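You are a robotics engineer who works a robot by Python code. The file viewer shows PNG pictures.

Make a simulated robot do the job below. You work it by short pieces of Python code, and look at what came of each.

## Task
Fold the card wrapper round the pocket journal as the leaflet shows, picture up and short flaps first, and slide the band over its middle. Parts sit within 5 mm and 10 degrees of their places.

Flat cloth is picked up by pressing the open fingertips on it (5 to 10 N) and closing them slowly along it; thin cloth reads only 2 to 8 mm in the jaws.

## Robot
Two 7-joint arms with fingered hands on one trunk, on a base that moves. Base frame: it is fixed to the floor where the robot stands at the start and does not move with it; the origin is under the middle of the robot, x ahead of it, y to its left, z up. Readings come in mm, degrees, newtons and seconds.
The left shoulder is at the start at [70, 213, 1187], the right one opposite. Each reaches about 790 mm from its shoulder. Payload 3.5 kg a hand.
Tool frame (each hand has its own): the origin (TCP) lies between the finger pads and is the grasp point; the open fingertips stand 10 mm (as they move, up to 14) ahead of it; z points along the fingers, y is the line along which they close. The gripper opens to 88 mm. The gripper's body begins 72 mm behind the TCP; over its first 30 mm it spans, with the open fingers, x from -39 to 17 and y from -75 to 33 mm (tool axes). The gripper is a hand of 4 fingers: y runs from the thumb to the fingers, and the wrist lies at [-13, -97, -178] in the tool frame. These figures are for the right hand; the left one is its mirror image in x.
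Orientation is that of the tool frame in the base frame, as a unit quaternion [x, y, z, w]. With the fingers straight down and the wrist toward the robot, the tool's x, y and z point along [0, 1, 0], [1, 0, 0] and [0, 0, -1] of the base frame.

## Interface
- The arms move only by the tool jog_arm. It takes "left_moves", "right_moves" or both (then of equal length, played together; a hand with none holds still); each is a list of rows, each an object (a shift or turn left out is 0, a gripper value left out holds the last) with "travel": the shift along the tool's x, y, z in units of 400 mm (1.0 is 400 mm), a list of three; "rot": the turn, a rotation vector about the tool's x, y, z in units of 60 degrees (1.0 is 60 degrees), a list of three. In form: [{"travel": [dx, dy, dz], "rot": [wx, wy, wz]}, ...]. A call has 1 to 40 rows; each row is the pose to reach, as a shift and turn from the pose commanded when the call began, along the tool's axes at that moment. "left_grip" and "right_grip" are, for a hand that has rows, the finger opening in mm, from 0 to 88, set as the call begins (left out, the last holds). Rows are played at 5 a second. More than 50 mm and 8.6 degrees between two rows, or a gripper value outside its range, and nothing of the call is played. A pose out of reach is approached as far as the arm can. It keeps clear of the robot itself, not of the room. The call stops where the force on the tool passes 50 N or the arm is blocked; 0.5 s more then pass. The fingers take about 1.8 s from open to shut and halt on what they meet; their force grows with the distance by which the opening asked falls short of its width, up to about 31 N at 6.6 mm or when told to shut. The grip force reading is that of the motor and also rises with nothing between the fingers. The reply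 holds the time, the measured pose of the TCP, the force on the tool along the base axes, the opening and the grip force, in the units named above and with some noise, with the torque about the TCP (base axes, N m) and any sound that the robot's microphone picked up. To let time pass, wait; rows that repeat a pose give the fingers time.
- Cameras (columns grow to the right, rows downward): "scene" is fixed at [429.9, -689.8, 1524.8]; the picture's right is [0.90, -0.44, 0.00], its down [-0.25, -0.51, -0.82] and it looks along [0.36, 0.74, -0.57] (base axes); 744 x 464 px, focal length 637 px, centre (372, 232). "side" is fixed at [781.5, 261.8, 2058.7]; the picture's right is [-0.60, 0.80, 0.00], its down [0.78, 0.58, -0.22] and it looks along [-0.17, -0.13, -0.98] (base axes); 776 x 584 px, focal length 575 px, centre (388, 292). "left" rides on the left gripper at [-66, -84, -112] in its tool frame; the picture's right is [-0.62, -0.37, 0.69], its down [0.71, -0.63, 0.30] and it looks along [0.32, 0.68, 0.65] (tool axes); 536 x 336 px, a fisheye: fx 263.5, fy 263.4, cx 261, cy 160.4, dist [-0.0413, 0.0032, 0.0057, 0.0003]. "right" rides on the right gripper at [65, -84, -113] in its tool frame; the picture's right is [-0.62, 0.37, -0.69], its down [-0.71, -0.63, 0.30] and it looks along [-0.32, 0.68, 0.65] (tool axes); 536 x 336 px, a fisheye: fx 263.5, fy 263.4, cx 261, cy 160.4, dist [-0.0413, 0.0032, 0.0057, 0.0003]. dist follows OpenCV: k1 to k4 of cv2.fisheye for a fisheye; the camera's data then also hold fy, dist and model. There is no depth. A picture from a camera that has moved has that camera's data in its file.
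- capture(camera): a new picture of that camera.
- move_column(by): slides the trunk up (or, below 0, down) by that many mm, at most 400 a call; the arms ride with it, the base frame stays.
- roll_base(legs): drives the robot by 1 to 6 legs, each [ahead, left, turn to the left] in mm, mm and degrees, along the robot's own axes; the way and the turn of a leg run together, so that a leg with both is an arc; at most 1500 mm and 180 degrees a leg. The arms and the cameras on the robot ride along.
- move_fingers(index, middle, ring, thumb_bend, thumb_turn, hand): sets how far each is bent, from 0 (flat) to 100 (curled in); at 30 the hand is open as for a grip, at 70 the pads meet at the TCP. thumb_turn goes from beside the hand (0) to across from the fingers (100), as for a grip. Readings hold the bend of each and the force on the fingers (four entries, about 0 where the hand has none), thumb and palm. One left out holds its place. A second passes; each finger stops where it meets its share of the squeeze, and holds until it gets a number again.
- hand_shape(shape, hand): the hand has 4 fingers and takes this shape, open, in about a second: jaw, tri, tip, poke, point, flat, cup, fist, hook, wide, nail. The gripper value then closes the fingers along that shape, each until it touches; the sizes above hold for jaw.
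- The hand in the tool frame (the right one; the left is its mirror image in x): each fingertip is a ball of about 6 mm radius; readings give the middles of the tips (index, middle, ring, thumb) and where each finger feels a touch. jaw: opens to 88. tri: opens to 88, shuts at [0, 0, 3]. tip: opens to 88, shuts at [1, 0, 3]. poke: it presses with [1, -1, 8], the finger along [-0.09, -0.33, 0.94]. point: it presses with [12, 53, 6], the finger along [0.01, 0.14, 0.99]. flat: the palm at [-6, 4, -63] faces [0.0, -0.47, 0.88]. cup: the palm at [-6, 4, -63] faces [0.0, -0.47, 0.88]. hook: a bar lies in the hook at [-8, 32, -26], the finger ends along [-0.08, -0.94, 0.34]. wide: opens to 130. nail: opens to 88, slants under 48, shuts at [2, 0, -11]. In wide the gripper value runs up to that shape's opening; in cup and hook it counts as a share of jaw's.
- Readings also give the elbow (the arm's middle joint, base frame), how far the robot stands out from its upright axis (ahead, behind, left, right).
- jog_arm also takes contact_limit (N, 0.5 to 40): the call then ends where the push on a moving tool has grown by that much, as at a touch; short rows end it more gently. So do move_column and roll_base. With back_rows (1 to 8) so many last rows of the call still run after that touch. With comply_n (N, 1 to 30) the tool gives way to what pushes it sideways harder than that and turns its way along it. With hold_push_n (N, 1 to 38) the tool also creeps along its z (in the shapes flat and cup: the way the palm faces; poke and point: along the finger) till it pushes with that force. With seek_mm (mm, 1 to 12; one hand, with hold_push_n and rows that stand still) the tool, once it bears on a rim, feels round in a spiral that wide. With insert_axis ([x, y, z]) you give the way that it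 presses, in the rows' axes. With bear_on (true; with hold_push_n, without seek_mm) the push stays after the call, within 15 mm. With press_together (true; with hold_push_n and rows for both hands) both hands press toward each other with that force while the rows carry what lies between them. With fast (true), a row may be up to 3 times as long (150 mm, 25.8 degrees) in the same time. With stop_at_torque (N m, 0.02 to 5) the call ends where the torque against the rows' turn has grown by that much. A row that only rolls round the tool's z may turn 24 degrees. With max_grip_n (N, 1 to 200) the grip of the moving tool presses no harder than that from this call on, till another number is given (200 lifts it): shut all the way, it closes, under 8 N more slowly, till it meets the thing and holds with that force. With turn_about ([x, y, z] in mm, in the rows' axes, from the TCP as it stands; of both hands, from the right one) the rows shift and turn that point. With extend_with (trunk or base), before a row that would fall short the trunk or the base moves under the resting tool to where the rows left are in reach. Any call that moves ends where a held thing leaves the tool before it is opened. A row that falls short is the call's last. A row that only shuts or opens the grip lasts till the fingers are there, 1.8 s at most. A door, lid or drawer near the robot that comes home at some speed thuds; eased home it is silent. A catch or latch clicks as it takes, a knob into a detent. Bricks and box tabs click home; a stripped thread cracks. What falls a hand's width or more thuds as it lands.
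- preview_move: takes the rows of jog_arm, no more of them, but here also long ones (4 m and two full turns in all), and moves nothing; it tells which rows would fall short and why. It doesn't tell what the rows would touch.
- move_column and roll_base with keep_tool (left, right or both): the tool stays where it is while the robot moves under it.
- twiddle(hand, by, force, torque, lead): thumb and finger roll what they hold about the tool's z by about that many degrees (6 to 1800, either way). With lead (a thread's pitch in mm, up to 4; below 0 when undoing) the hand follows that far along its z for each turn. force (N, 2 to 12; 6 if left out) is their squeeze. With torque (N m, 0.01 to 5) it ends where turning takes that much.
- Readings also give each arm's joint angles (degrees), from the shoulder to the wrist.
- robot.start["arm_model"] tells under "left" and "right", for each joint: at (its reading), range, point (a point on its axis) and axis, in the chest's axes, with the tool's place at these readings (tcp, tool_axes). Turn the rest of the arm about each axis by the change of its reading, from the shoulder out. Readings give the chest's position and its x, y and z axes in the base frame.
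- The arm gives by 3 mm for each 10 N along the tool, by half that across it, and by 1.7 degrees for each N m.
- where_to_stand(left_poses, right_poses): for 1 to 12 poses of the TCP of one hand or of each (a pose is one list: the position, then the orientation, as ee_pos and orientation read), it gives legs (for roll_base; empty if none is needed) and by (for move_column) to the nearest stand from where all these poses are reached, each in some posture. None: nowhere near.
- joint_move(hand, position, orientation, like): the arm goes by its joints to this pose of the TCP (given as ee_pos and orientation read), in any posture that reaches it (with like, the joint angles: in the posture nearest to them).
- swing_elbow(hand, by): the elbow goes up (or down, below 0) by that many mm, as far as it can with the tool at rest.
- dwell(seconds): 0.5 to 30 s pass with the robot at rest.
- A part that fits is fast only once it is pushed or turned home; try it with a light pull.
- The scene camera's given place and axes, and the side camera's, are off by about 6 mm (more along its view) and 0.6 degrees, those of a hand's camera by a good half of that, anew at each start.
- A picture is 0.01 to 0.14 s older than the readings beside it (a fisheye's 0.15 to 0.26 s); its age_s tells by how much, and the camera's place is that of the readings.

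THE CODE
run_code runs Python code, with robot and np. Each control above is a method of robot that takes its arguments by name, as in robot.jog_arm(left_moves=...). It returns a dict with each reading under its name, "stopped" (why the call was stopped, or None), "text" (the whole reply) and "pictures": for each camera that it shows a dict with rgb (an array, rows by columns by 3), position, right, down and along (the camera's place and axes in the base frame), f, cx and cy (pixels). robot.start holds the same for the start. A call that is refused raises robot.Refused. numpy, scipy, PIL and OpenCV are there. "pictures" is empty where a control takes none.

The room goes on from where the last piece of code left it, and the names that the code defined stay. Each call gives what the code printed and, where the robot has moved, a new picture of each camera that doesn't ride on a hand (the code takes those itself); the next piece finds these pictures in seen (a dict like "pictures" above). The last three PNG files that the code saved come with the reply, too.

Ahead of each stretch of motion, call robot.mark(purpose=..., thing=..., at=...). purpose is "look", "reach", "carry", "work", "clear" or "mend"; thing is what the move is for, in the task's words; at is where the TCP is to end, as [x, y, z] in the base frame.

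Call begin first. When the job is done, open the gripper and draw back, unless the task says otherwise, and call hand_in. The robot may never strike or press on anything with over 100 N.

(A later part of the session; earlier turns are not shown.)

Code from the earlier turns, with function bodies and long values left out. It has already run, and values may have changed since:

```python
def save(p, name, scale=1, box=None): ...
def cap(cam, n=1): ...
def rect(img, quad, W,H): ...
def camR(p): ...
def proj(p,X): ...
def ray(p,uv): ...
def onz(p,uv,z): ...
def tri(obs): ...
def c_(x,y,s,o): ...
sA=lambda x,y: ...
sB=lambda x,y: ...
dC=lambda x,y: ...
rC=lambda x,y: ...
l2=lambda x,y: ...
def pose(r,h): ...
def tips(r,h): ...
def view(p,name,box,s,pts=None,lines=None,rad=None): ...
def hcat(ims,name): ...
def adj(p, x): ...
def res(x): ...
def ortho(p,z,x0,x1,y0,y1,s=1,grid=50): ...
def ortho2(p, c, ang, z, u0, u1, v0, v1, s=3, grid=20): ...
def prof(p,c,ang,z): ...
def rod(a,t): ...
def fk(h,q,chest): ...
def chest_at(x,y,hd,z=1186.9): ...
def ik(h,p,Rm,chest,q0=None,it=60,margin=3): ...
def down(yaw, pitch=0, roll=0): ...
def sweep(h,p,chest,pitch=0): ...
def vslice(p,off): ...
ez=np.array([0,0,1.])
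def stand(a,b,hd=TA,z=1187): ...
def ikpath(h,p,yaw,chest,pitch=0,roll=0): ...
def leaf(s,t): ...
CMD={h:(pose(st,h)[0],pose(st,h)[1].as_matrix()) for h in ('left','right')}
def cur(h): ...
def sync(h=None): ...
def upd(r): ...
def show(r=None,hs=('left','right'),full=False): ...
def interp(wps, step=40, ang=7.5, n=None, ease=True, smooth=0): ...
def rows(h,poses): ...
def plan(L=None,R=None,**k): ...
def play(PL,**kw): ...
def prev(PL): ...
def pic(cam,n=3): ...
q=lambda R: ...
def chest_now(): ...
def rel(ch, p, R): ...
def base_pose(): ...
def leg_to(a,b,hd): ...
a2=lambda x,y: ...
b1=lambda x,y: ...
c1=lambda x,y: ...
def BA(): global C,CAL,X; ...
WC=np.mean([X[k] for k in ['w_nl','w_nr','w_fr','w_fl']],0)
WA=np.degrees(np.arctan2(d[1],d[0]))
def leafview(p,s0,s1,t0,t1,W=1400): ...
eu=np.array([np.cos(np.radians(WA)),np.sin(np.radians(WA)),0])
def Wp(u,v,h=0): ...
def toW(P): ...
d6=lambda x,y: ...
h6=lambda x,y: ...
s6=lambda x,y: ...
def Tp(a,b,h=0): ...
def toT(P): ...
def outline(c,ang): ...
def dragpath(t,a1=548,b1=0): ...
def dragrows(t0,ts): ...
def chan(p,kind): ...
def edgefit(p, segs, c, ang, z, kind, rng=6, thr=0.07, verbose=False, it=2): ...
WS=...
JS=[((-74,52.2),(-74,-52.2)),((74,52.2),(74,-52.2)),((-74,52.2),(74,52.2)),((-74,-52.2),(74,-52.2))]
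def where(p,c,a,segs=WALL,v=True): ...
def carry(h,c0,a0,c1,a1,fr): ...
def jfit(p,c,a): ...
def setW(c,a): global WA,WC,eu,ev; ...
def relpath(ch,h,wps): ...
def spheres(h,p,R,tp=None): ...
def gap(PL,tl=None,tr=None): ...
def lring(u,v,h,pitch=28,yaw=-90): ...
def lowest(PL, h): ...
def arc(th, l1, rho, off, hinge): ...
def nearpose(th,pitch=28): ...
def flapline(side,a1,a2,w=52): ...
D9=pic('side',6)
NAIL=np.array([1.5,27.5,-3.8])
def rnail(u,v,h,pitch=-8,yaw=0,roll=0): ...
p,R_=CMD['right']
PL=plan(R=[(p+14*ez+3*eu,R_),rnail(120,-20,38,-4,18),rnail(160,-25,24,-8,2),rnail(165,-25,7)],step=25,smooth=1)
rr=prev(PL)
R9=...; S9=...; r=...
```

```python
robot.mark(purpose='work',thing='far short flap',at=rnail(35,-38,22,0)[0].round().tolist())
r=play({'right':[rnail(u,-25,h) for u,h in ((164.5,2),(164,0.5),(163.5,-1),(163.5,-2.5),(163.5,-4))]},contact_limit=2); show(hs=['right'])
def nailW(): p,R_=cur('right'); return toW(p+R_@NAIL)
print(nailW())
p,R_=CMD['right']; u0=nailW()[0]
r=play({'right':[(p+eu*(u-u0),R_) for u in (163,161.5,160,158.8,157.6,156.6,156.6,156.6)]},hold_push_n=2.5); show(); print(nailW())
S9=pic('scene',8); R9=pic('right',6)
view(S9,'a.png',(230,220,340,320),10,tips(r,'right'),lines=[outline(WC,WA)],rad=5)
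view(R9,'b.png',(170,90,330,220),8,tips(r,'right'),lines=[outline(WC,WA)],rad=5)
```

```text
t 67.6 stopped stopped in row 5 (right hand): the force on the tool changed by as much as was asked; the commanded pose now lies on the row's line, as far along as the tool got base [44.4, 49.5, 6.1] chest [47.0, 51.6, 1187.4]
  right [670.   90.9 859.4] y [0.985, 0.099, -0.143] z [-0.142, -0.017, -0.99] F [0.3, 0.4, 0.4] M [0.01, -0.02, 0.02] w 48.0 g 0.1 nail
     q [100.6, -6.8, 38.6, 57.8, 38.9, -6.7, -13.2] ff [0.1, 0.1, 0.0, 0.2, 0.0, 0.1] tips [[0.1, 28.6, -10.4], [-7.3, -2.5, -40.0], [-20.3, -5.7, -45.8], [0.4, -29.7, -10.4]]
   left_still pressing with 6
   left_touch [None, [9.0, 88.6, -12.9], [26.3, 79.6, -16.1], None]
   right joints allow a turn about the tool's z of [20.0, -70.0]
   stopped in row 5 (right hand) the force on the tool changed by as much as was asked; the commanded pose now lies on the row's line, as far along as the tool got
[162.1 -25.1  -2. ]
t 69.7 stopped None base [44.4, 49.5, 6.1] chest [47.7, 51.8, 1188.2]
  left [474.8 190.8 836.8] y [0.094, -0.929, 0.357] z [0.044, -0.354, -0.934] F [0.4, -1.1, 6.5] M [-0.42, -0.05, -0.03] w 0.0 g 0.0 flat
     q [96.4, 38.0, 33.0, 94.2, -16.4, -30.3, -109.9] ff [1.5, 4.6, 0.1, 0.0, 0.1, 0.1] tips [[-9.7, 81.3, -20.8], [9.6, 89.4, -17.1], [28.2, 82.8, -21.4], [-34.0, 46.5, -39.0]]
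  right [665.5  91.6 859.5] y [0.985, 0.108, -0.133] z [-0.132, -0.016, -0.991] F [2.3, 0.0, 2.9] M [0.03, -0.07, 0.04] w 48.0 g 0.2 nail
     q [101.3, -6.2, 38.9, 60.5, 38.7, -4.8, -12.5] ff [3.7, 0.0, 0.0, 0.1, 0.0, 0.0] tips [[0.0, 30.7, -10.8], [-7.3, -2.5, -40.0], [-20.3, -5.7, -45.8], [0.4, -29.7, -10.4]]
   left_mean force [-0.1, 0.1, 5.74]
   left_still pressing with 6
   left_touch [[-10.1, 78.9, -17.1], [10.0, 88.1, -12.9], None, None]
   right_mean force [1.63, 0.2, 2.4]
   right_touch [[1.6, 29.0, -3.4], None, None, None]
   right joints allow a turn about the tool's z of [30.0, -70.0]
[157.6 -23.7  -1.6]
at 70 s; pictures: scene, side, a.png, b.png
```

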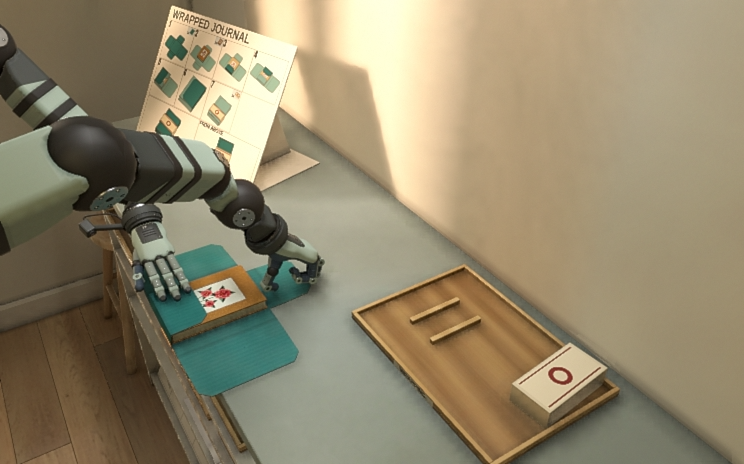

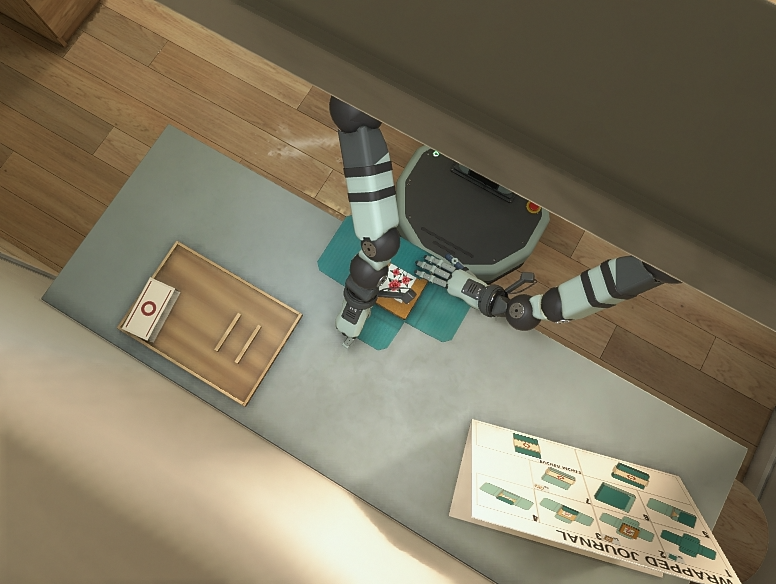

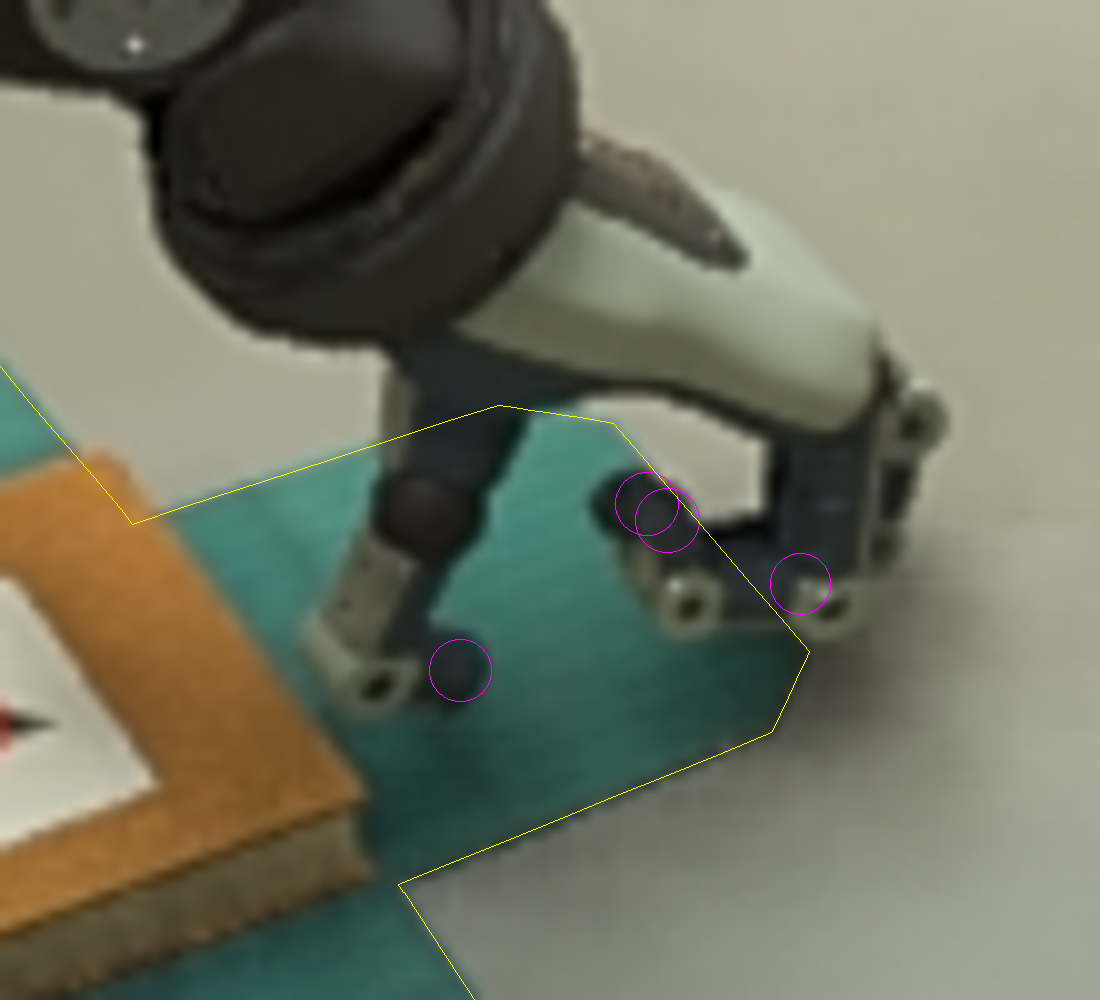

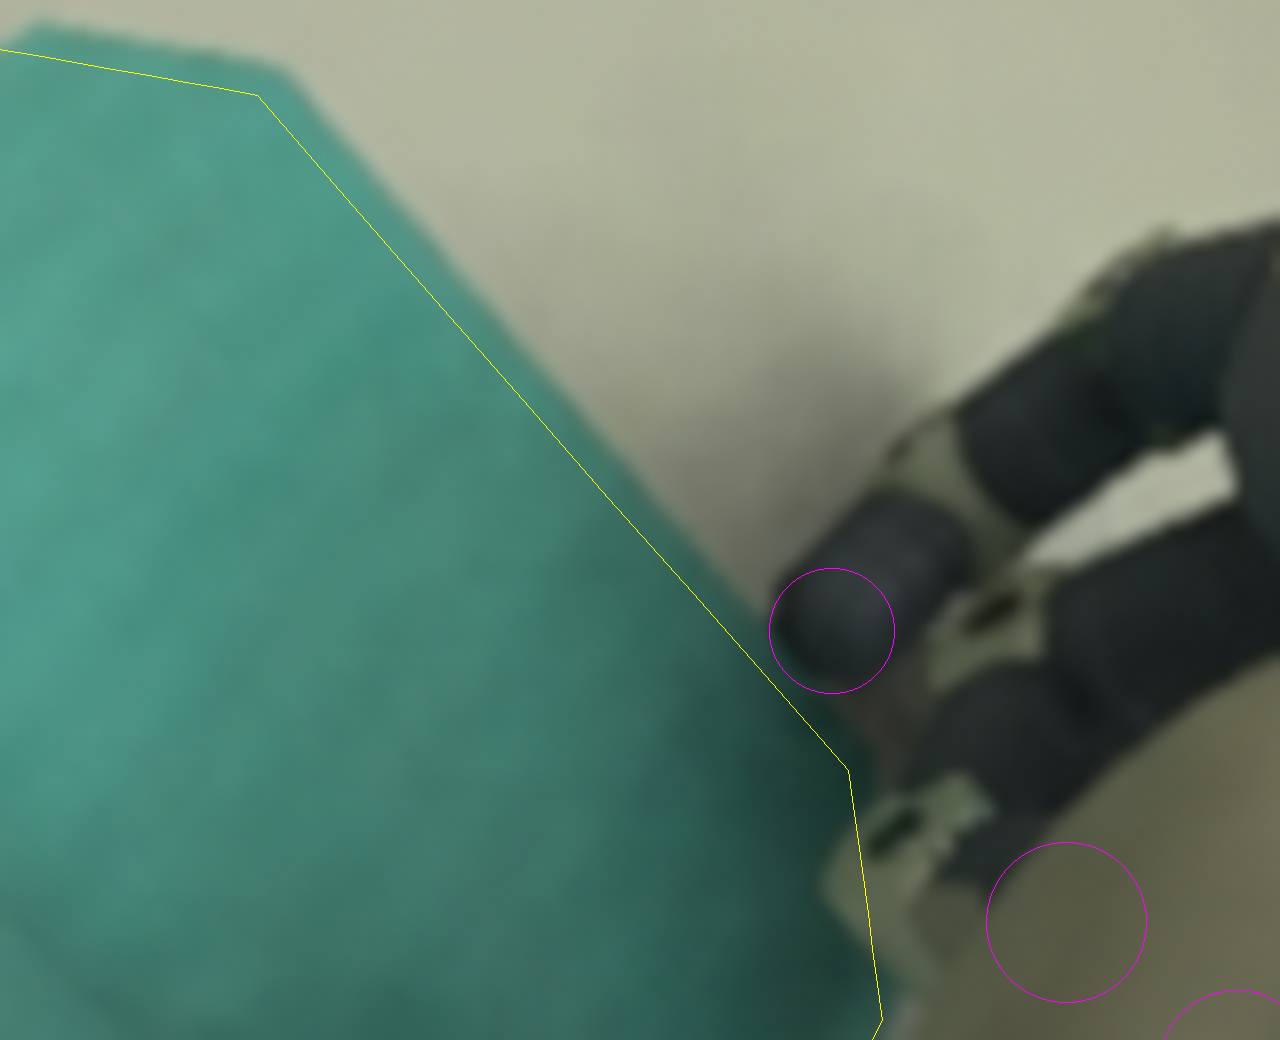

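```python
p,R_=CMD['right']
r=play({'right':[(p-eu*d,R_) for d in (.8,1.6,2.2,2.2,2.2)]},hold_push_n=2.5); show(); print(nailW())
S9=pic('scene',8); R9b=pic('right',6)
view(S9,'a.png',(230,220,340,320),10,tips(r,'right'),lines=[outline(WC,WA)],rad=5)
hcat([view(R9,None,(215,130,300,200),9),view(R9b,None,(215,130,300,200),9)],'b.png')
```

```text
t 71.0 stopped None base [44.4, 49.5, 6.1] chest [47.6, 50.3, 1187.7]
  left [474.9 190.6 837. ] y [0.092, -0.929, 0.359] z [0.041, -0.356, -0.933] F [-0.8, -0.5, 6.9] M [-0.53, -0.14, -0.05] w 80.7 g 0.2 flat
     q [96.4, 38.0, 33.0, 94.3, -16.4, -30.4, -109.9] ff [1.7, 5.2, 0.0, 0.1, 0.1, 0.0] tips [[-9.7, 81.3, -20.8], [8.8, 89.0, -14.9], [27.3, 84.3, -22.0], [-34.0, 46.5, -39.0]]
  right [664.3  89.4 860. ] y [0.985, 0.105, -0.134] z [-0.133, -0.017, -0.991] F [4.6, -0.4, 1.2] M [0.02, -0.02, 0.01] w 48.3 g 0.0 nail
     q [101.7, -5.9, 39.1, 61.4, 38.9, -4.4, -12.3] ff [4.8, 0.1, 0.1, 0.0, 0.0, 0.0] tips [[0.0, 30.7, -10.8], [-7.3, -2.5, -40.0], [-20.3, -5.7, -45.8], [0.4, -29.7, -10.4]]
   left_mean force [-0.53, -0.87, 6.6]
   left_still pressing with 6
   left_touch [[-10.3, 79.2, -16.9], [9.2, 87.9, -12.8], None, None]
   right_mean force [3.87, 0.49, 2.26]
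   right_touch [[-3.2, 28.8, -5.5], None, None, None]
   right joints allow a turn about the tool's z of [30.0, -70.0]
[156.2 -25.9  -1.1]
at 71 s; pictures: scene, side, a.png, b.png
```

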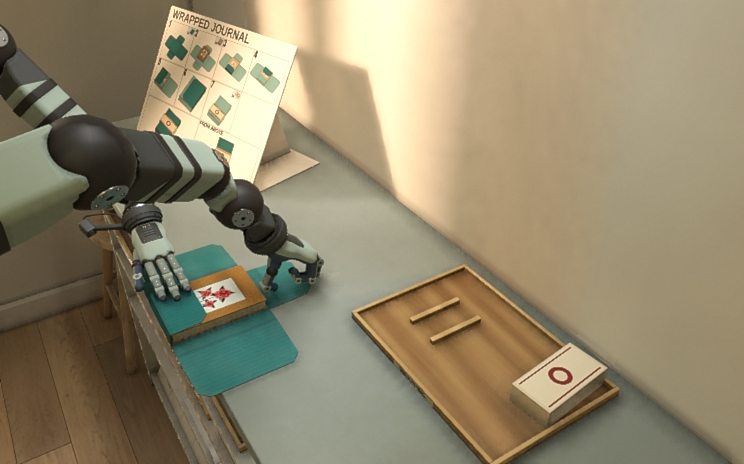

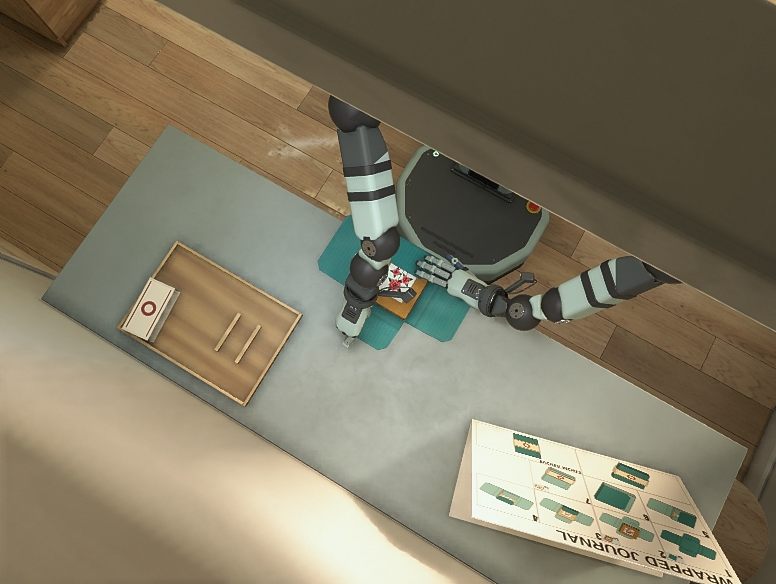

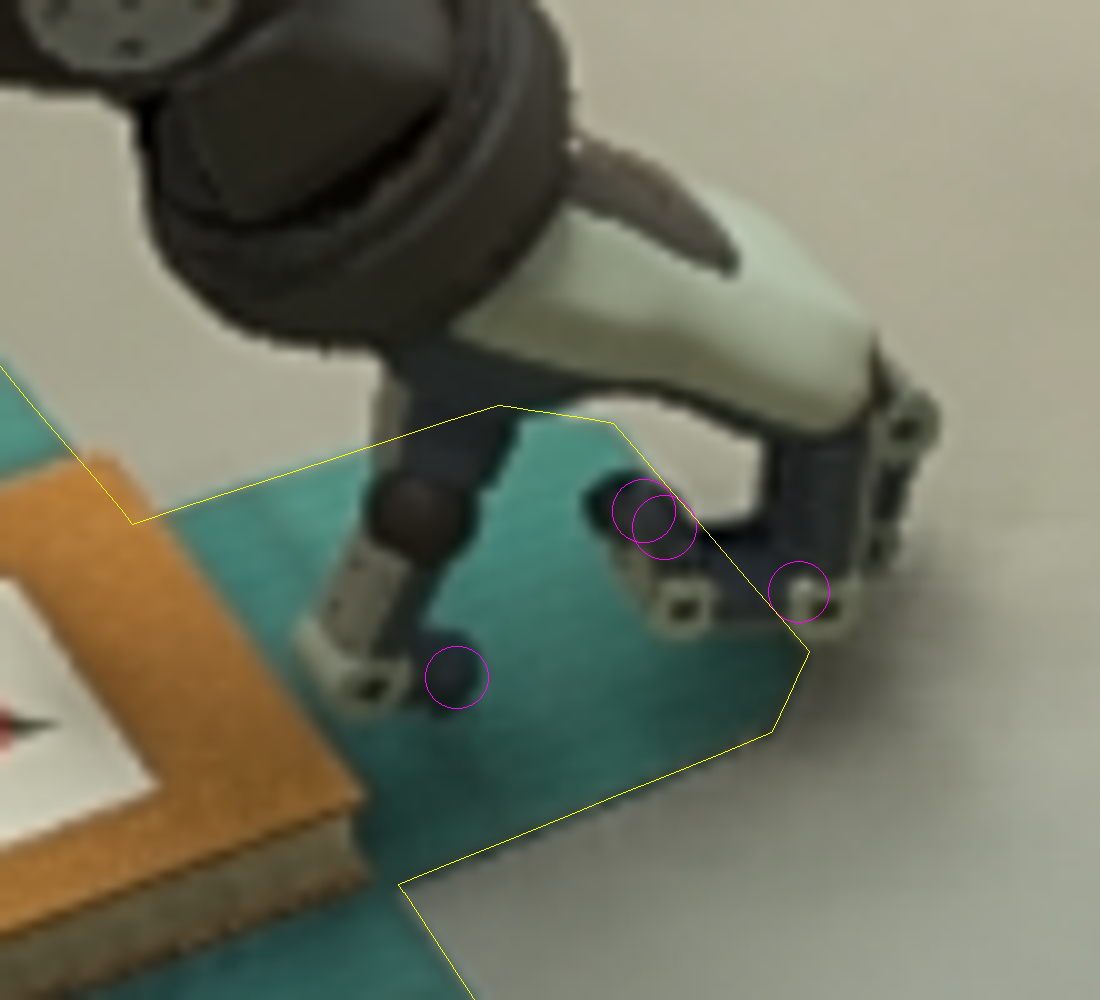

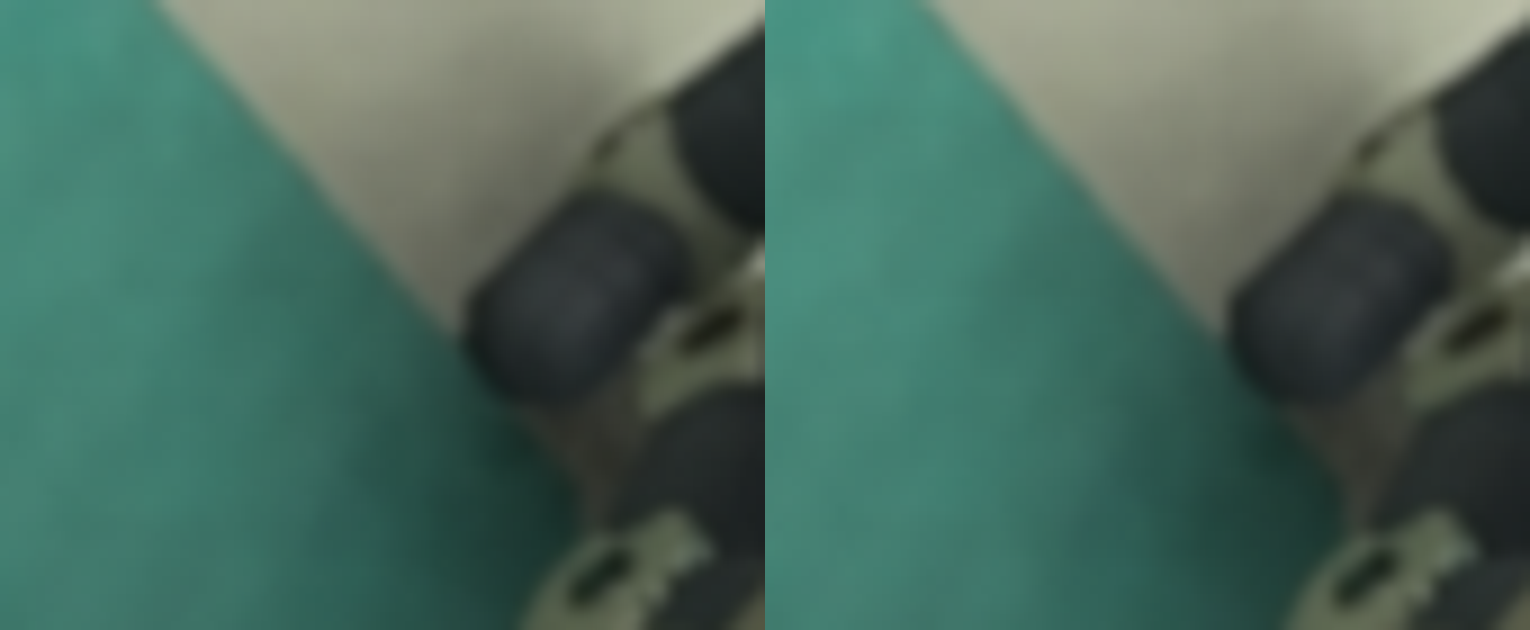

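```python
pN0,RN0=CMD['right']; N0=nailW().copy()
def edge(t1,t2,l1=20.5,l2=60): a=np.radians(t1); b=np.radians(t1+t2); return np.array([l1*np.cos(a)+l2*np.cos(b)-l1-l2,l1*np.sin(a)+l2*np.sin(b)])
def epose(t1,t2,bias): d=edge(t1,t2,20.5,60-bias)-np.array([bias,0]); return (pN0+d[0]*eu+(d[1]+.7*min(1,t2/3))*ez,RN0)
r=play({'right':[epose(0,t,b) for t,b in ((2,0),(5,.1),(10,.2),(16,.4),(22,.6),(26,.7))]}); show(); print(nailW())
S9=pic('scene',8); R9b=pic('right',6)
view(S9,'a.png',(230,220,340,320),10,tips(r,'right'),lines=flapline('far',0,26),rad=5)
view(R9b,'b.png',(100,60,400,300),4,lines=flapline('far',0,26))
```

```text
t 72.7 stopped None base [44.4, 49.5, 6.1] chest [47.5, 50.2, 1187.8]
  left [474.4 190.9 837.2] y [0.091, -0.928, 0.361] z [0.045, -0.358, -0.933] F [-1.2, 0.6, 7.0] M [-0.5, -0.12, -0.1] w 0.0 g 0.0 flat
     q [96.4, 38.1, 33.0, 94.3, -16.5, -30.6, -110.0] ff [2.4, 4.5, 0.0, 0.1, 0.1, 0.1] tips [[-10.1, 81.2, -20.1], [8.8, 89.0, -14.9], [27.3, 84.3, -22.0], [-34.0, 46.5, -39.0]]
  right [657.3  88.4 887.5] y [0.986, 0.102, -0.134] z [-0.133, -0.017, -0.991] F [4.7, -0.8, 0.9] M [0.0, -0.05, 0.0] w 48.1 g 0.1 nail
     q [106.3, -4.4, 40.6, 66.5, 40.6, -4.6, -10.9] ff [5.1, 0.1, 0.1, 0.1, 0.0, 0.0] tips [[0.0, 30.3, -11.2], [-7.3, -2.5, -40.0], [-20.3, -5.7, -45.8], [0.4, -29.7, -10.4]]
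   left_still pressing with 6
   left_touch [[-10.2, 79.5, -15.7], [9.4, 87.8, -13.3], None, None]
   right_touch [[-2.1, 27.5, -5.2], None, None, None]
   right joints allow a turn about the tool's z of [30.0, -80.0]
[149.2 -26.2  26.4]
at 73 s; pictures: scene, side, a.png, b.png
```

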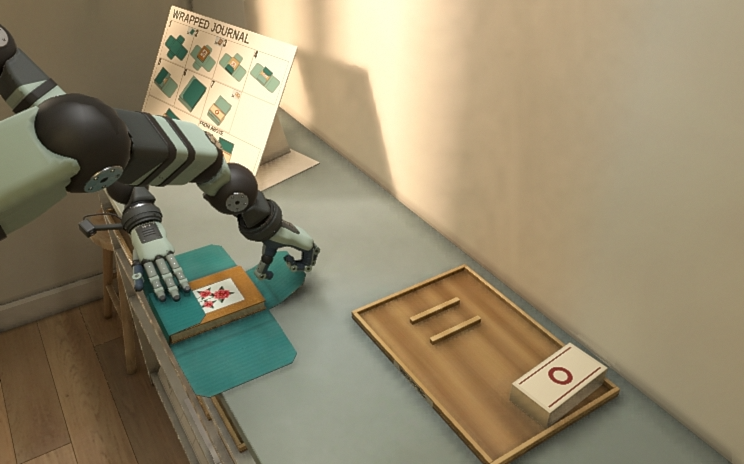

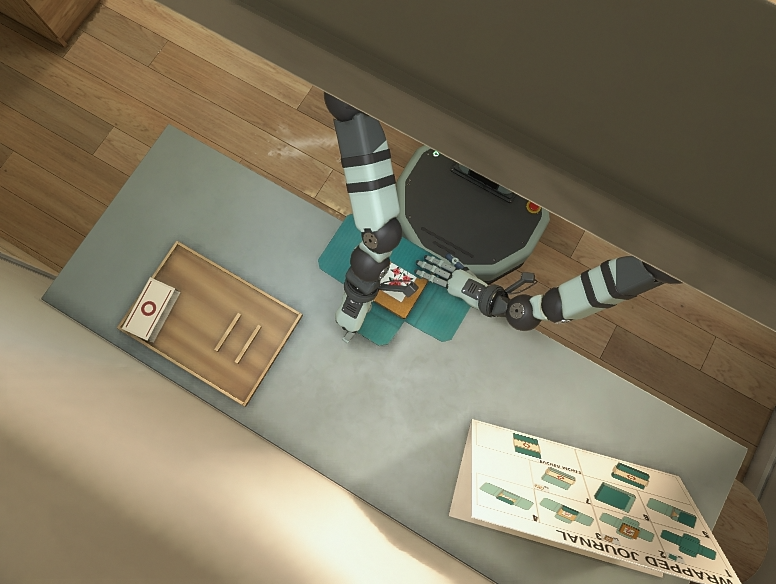

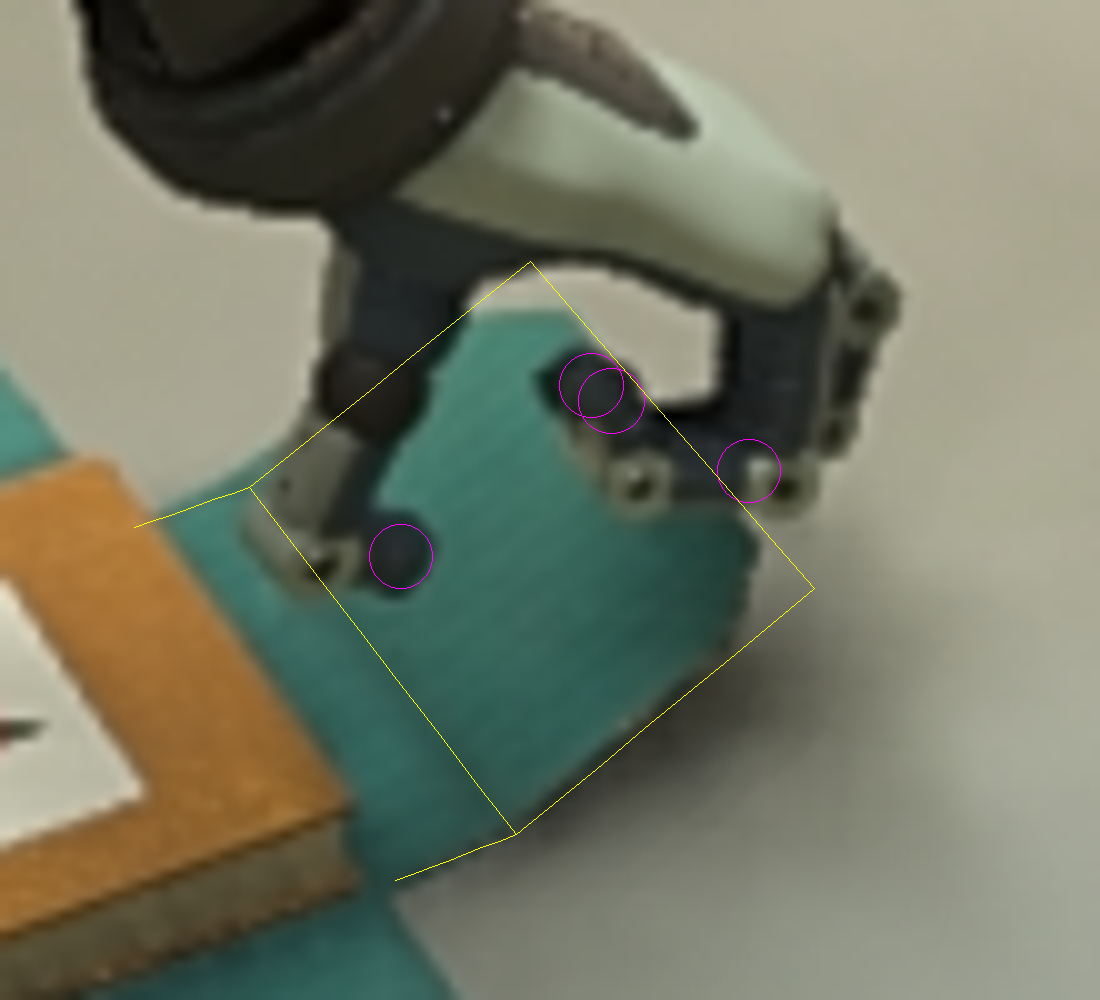

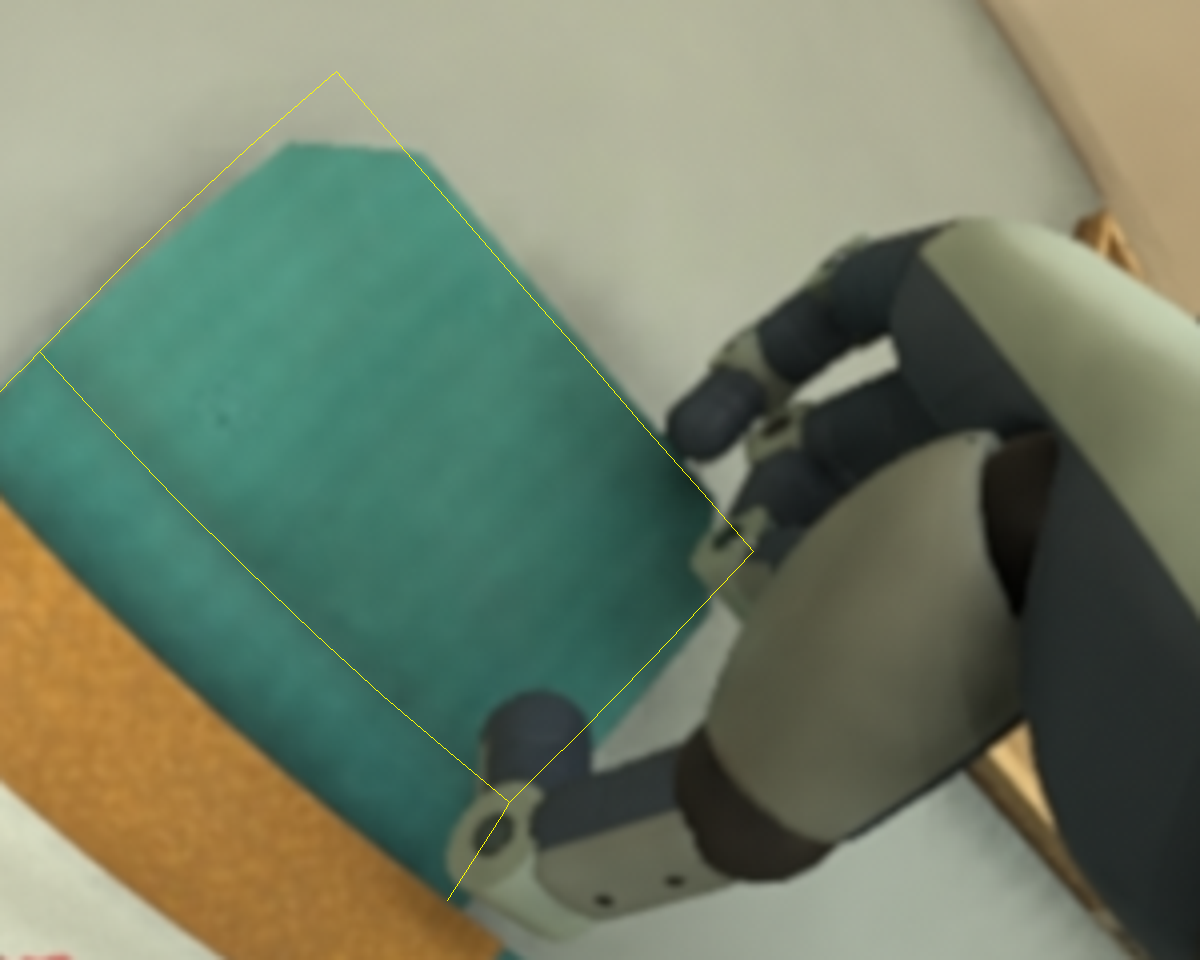

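```python
r=play({'right':[epose(a,t,b) for a,t,b in ((0,33,.4),(1,43,.1),(6,52,0),(16,59,-.3),(28,65,-.5),(40,70,-.7),(45,72,-.7))]}); show(); print(nailW())
S9=pic('scene',8); R9b=pic('right',6)
view(S9,'a.png',(210,200,330,320),9,tips(r,'right'),lines=flapline('far',45,117),rad=5)
view(R9b,'b.png',(0,0,400,336),3,lines=flapline('far',45,117))
```

```text
t 75.1 stopped None base [44.4, 49.5, 6.1] chest [47.5, 51.5, 1187.0]
  left [474.4 190.6 837.3] y [0.09, -0.929, 0.359] z [0.041, -0.356, -0.933] F [-1.4, -0.1, 6.4] M [-0.45, -0.12, -0.1] w 0.0 g 0.0 flat
     q [96.3, 38.0, 33.0, 94.1, -16.4, -30.6, -109.9] ff [2.1, 4.2, 0.1, 0.0, 0.0, 0.0] tips [[-10.1, 81.2, -20.1], [8.8, 89.0, -14.9], [27.3, 84.3, -22.0], [-34.0, 46.5, -39.0]]
  right [568.4  78.4 929.8] y [0.985, 0.105, -0.136] z [-0.135, -0.018, -0.991] F [0.4, 0.0, -0.1] M [0.04, -0.03, 0.01] w 48.4 g 0.0 nail
     q [119.1, 1.9, 46.6, 96.3, 46.8, 4.5, 2.6] ff [0.1, 0.0, 0.1, 0.0, 0.1, 0.0] tips [[0.0, 29.7, -11.0], [-7.3, -2.5, -40.0], [-20.3, -5.7, -45.8], [0.4, -29.7, -10.4]]
   left_still pressing with 6
   left_touch [[-10.0, 78.4, -16.7], [9.5, 88.4, -12.4], None, None]
   right joints allow a turn about the tool's z of [50.0, -140.0]
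[ 59.7 -26.9  68.6]
at 75 s; pictures: scene, side, a.png, b.png
```

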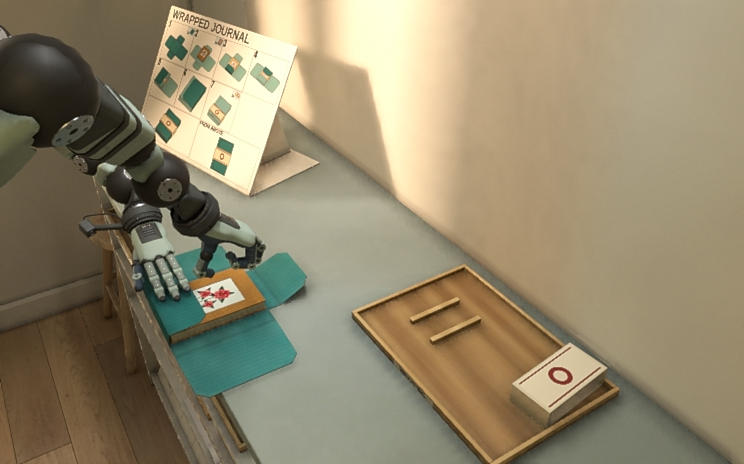

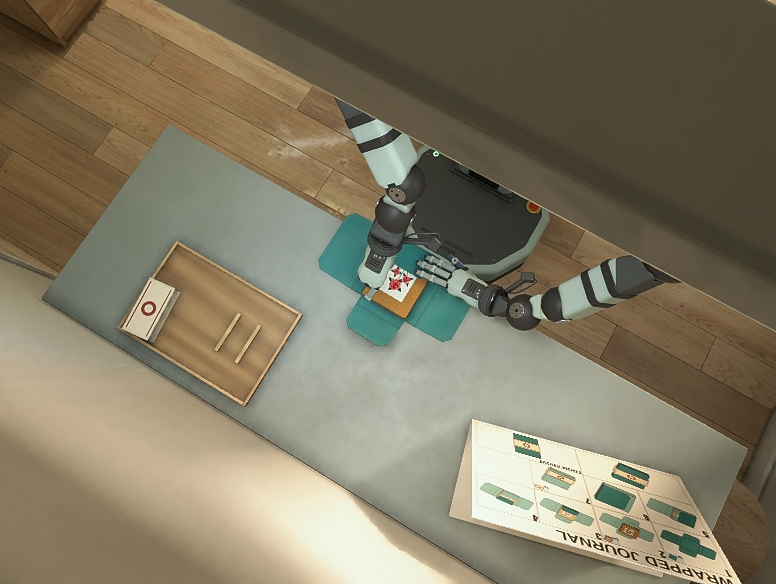

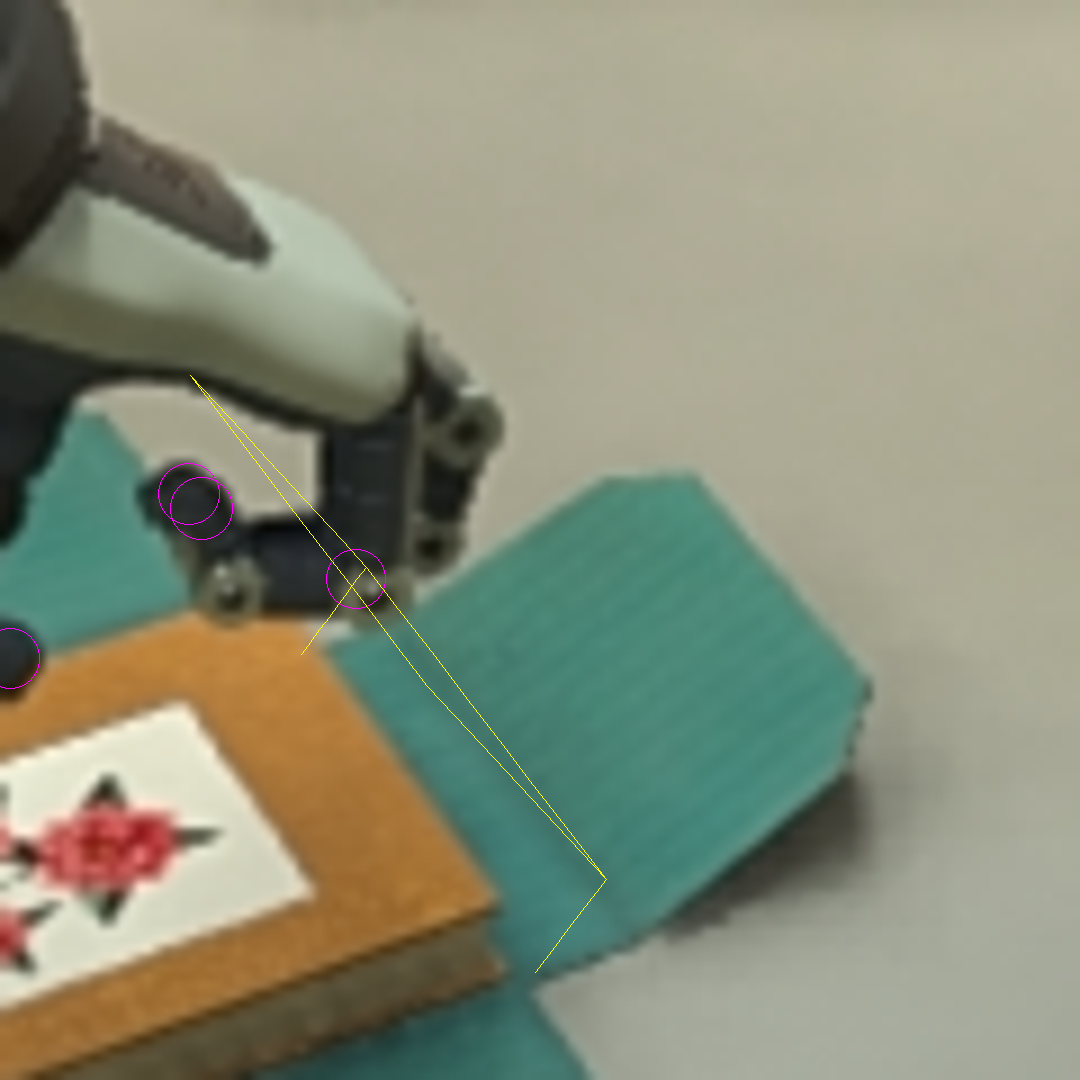

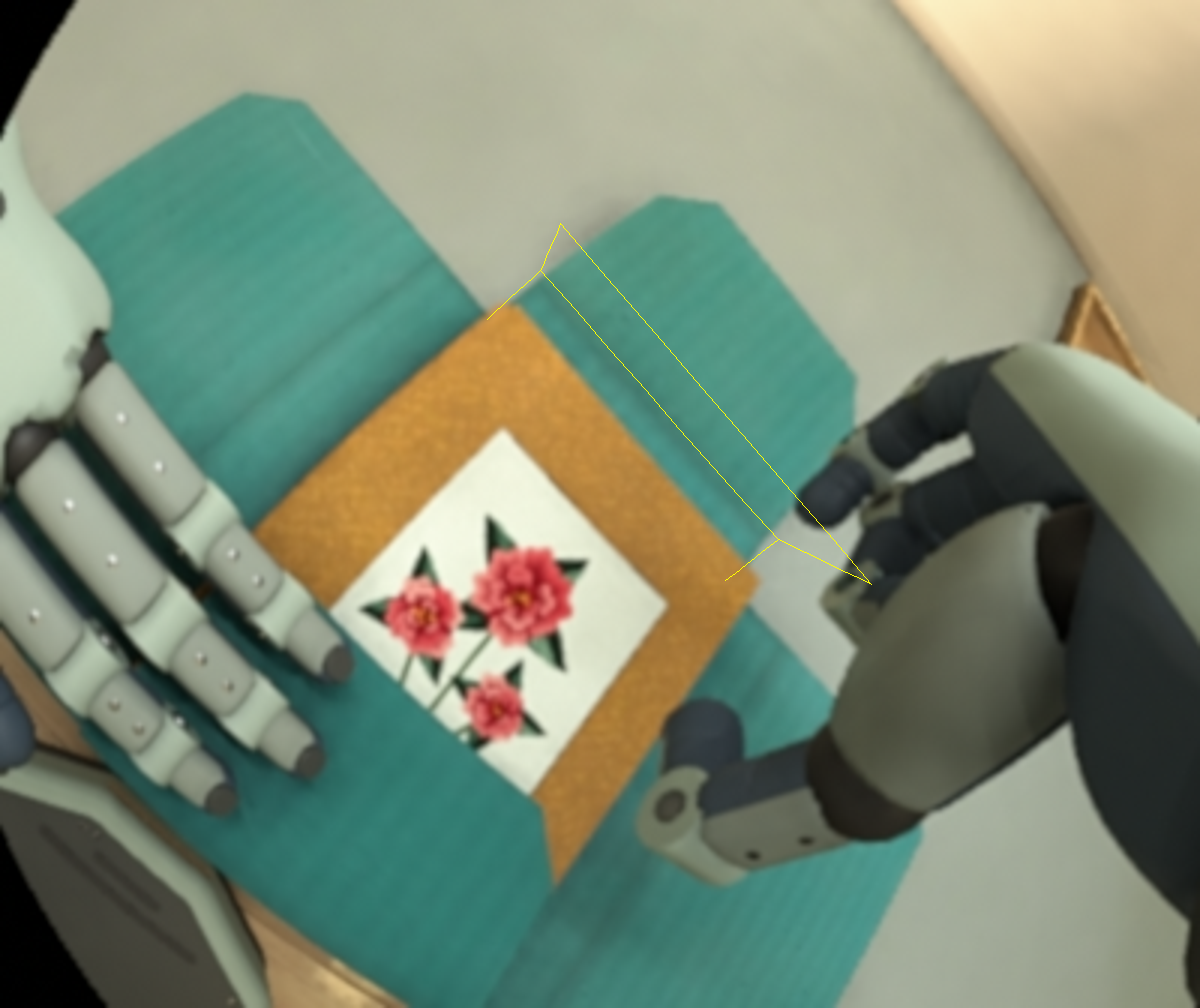

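```python
def onplane(p,uv,P0,n): d=ray(p,uv); return p['position']+d*((P0-p['position'])@n)/(d@n)
pT,RT=cur('right'); s9=lambda x,y:c_(x,y,9,(210,200))
for n,uv,x in [('ring PIP',s9(372,590),-31),('ring DIP',s9(230,595),-29),('index PIP',s9(470,428),-2),('index DIP',s9(435,547),-5),('ring under',s9(300,618),-23)]:
    print(n,RT.T@(onplane(S9,uv,pT+RT[:,0]*x,RT[:,0])-pT))
D9=pic('side',8); h9=lambda x,y:c_(x,y,3,(0,0))
for n,a,b in [('edge L',s9(695,473),h9(720,203)),('edge R',s9(870,688),h9(857,378)),('cham L',s9(605,480),h9(660,195))]:
    P,e=tri([(S9,a),(R9b,b)]); print(n,toW(P),e)
cw,aw=edgefit(D9,WS['left']+WS['right'],WC,WA,WC[2],'green',verbose=True); print(toW(cw),aw)
cs,as_=edgefit(S9,WS['right'],WC,WA,WC[2],'green',verbose=True); print(toW(cs),as_)
cj,aj=edgefit(D9,JS,cw,aw,WC[2]+18,'brown',verbose=True); print(toW(cj),aj)
hcat([ortho2(D9,cw,aw,WC[2],-110,180,-190,190,2.5,20)[0],ortho2(S9,cw,aw,WC[2]+18,-110,180,-90,90,2.5,20)[0]],'a.png')
```

```text
ring PIP [-31.   18.8 -30.7]
ring DIP [-29.   -4.3 -34.4]
index PIP [ -2.   48.4 -37.5]
index DIP [ -5.   41.4 -17.6]
ring under [-23.   10.1 -22.6]
edge L [151.1  33.7  25.5] [[0.2, -0.5], [-0.6, 0.8]]
edge R [150.4 -38.9  24.3] [[0.4, -0.7], [-0.7, 1.0]]
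cham L [138.8  47.5  20. ] [[0.2, -0.5], [-0.5, 0.8]]
  n 140 grow -0.9 {0: -0.1, 2: -0.0, 3: -0.1, 4: 1.8, 5: 0.1}
[-0.3 -0.7  0. ] 5.29887855595889
  n 103 grow 0.52 {0: -0.0, 1: -0.0, 2: 0.0}
[-1.9  2.   0. ] 5.334643986974786
  n 75 grow 1.68 {1: 0.0, 2: 0.0, 3: 0.1}
[0.5 0.6 0. ] 5.485663885782581
at 75 s; pictures: a.png
```

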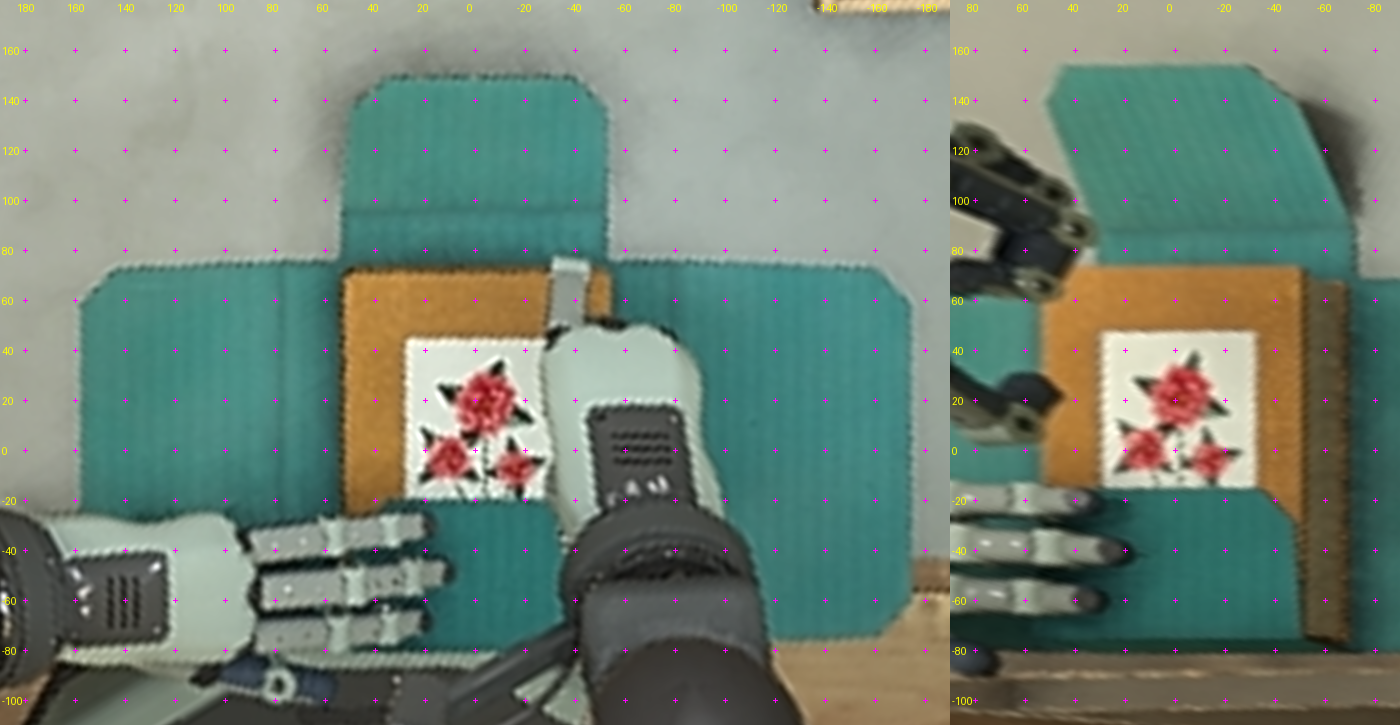

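```python
setW(Wp(-1.2,-0.2),5.35)
TIP=np.array([0,30.,-10.7])
def rtip(u,v,h,pitch=-8,yaw=0,roll=0): R_=down(WA+yaw,pitch,roll); return (Wp(u,v,h)-R_@TIP,R_)
sync('right')
robot.mark(purpose='mend',thing='far short flap',at=rtip(147,-25,16.5)[0].round().tolist())
PL=plan(R=[rtip(120,-26,60),rtip(160,-26,42),rtip(164,-26,22),rtip(159,-26,17.5),rtip(147.5,-26,16.5)],step=16,smooth=0); print(len(PL['right'])); 
r=play(PL); show(hs=['right']); print(toW(tips(r,'right')))
S9=pic('scene',8); R9b=pic('right',6)
view(S9,'a.png',(230,220,340,320),10,tips(r,'right'),lines=flapline('far',0,24.6),rad=5)
view(R9b,'b.png',(100,60,400,300),4,lines=flapline('far',0,24.6))
```

```text
10
t 77.5 stopped None base [44.4, 49.5, 6.1] chest [47.9, 52.0, 1187.0]
  right [651.5  89.3 870.8] y [0.986, 0.091, -0.138] z [-0.138, -0.012, -0.99] F [0.5, -0.7, 0.2] M [0.02, 0.01, -0.01] w 48.4 g 0.2 nail
     q [104.9, -5.1, 39.0, 67.1, 39.2, -3.3, -8.4] ff [0.3, 0.3, 0.0, 0.1, 0.1, 0.0] tips [[0.0, 29.7, -11.0], [-7.3, -2.5, -40.0], [-20.3, -5.7, -45.8], [0.4, -29.7, -10.4]]
   left_still pressing with 6
   left_touch [[-10.4, 79.5, -17.1], [9.0, 88.7, -12.7], None, None]
   right_touch [[-0.4, 30.2, -16.9], [-10.0, 31.3, -19.1], None, None]
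   right joints allow a turn about the tool's z of [30.0, -80.0]
[[148.1 -24.8  16.4]
 [120.2 -32.1  49.5]
 [117.9 -45.1  55.7]
 [ 89.2 -24.4  24. ]]
at 78 s; pictures: scene, side, a.png, b.png
```

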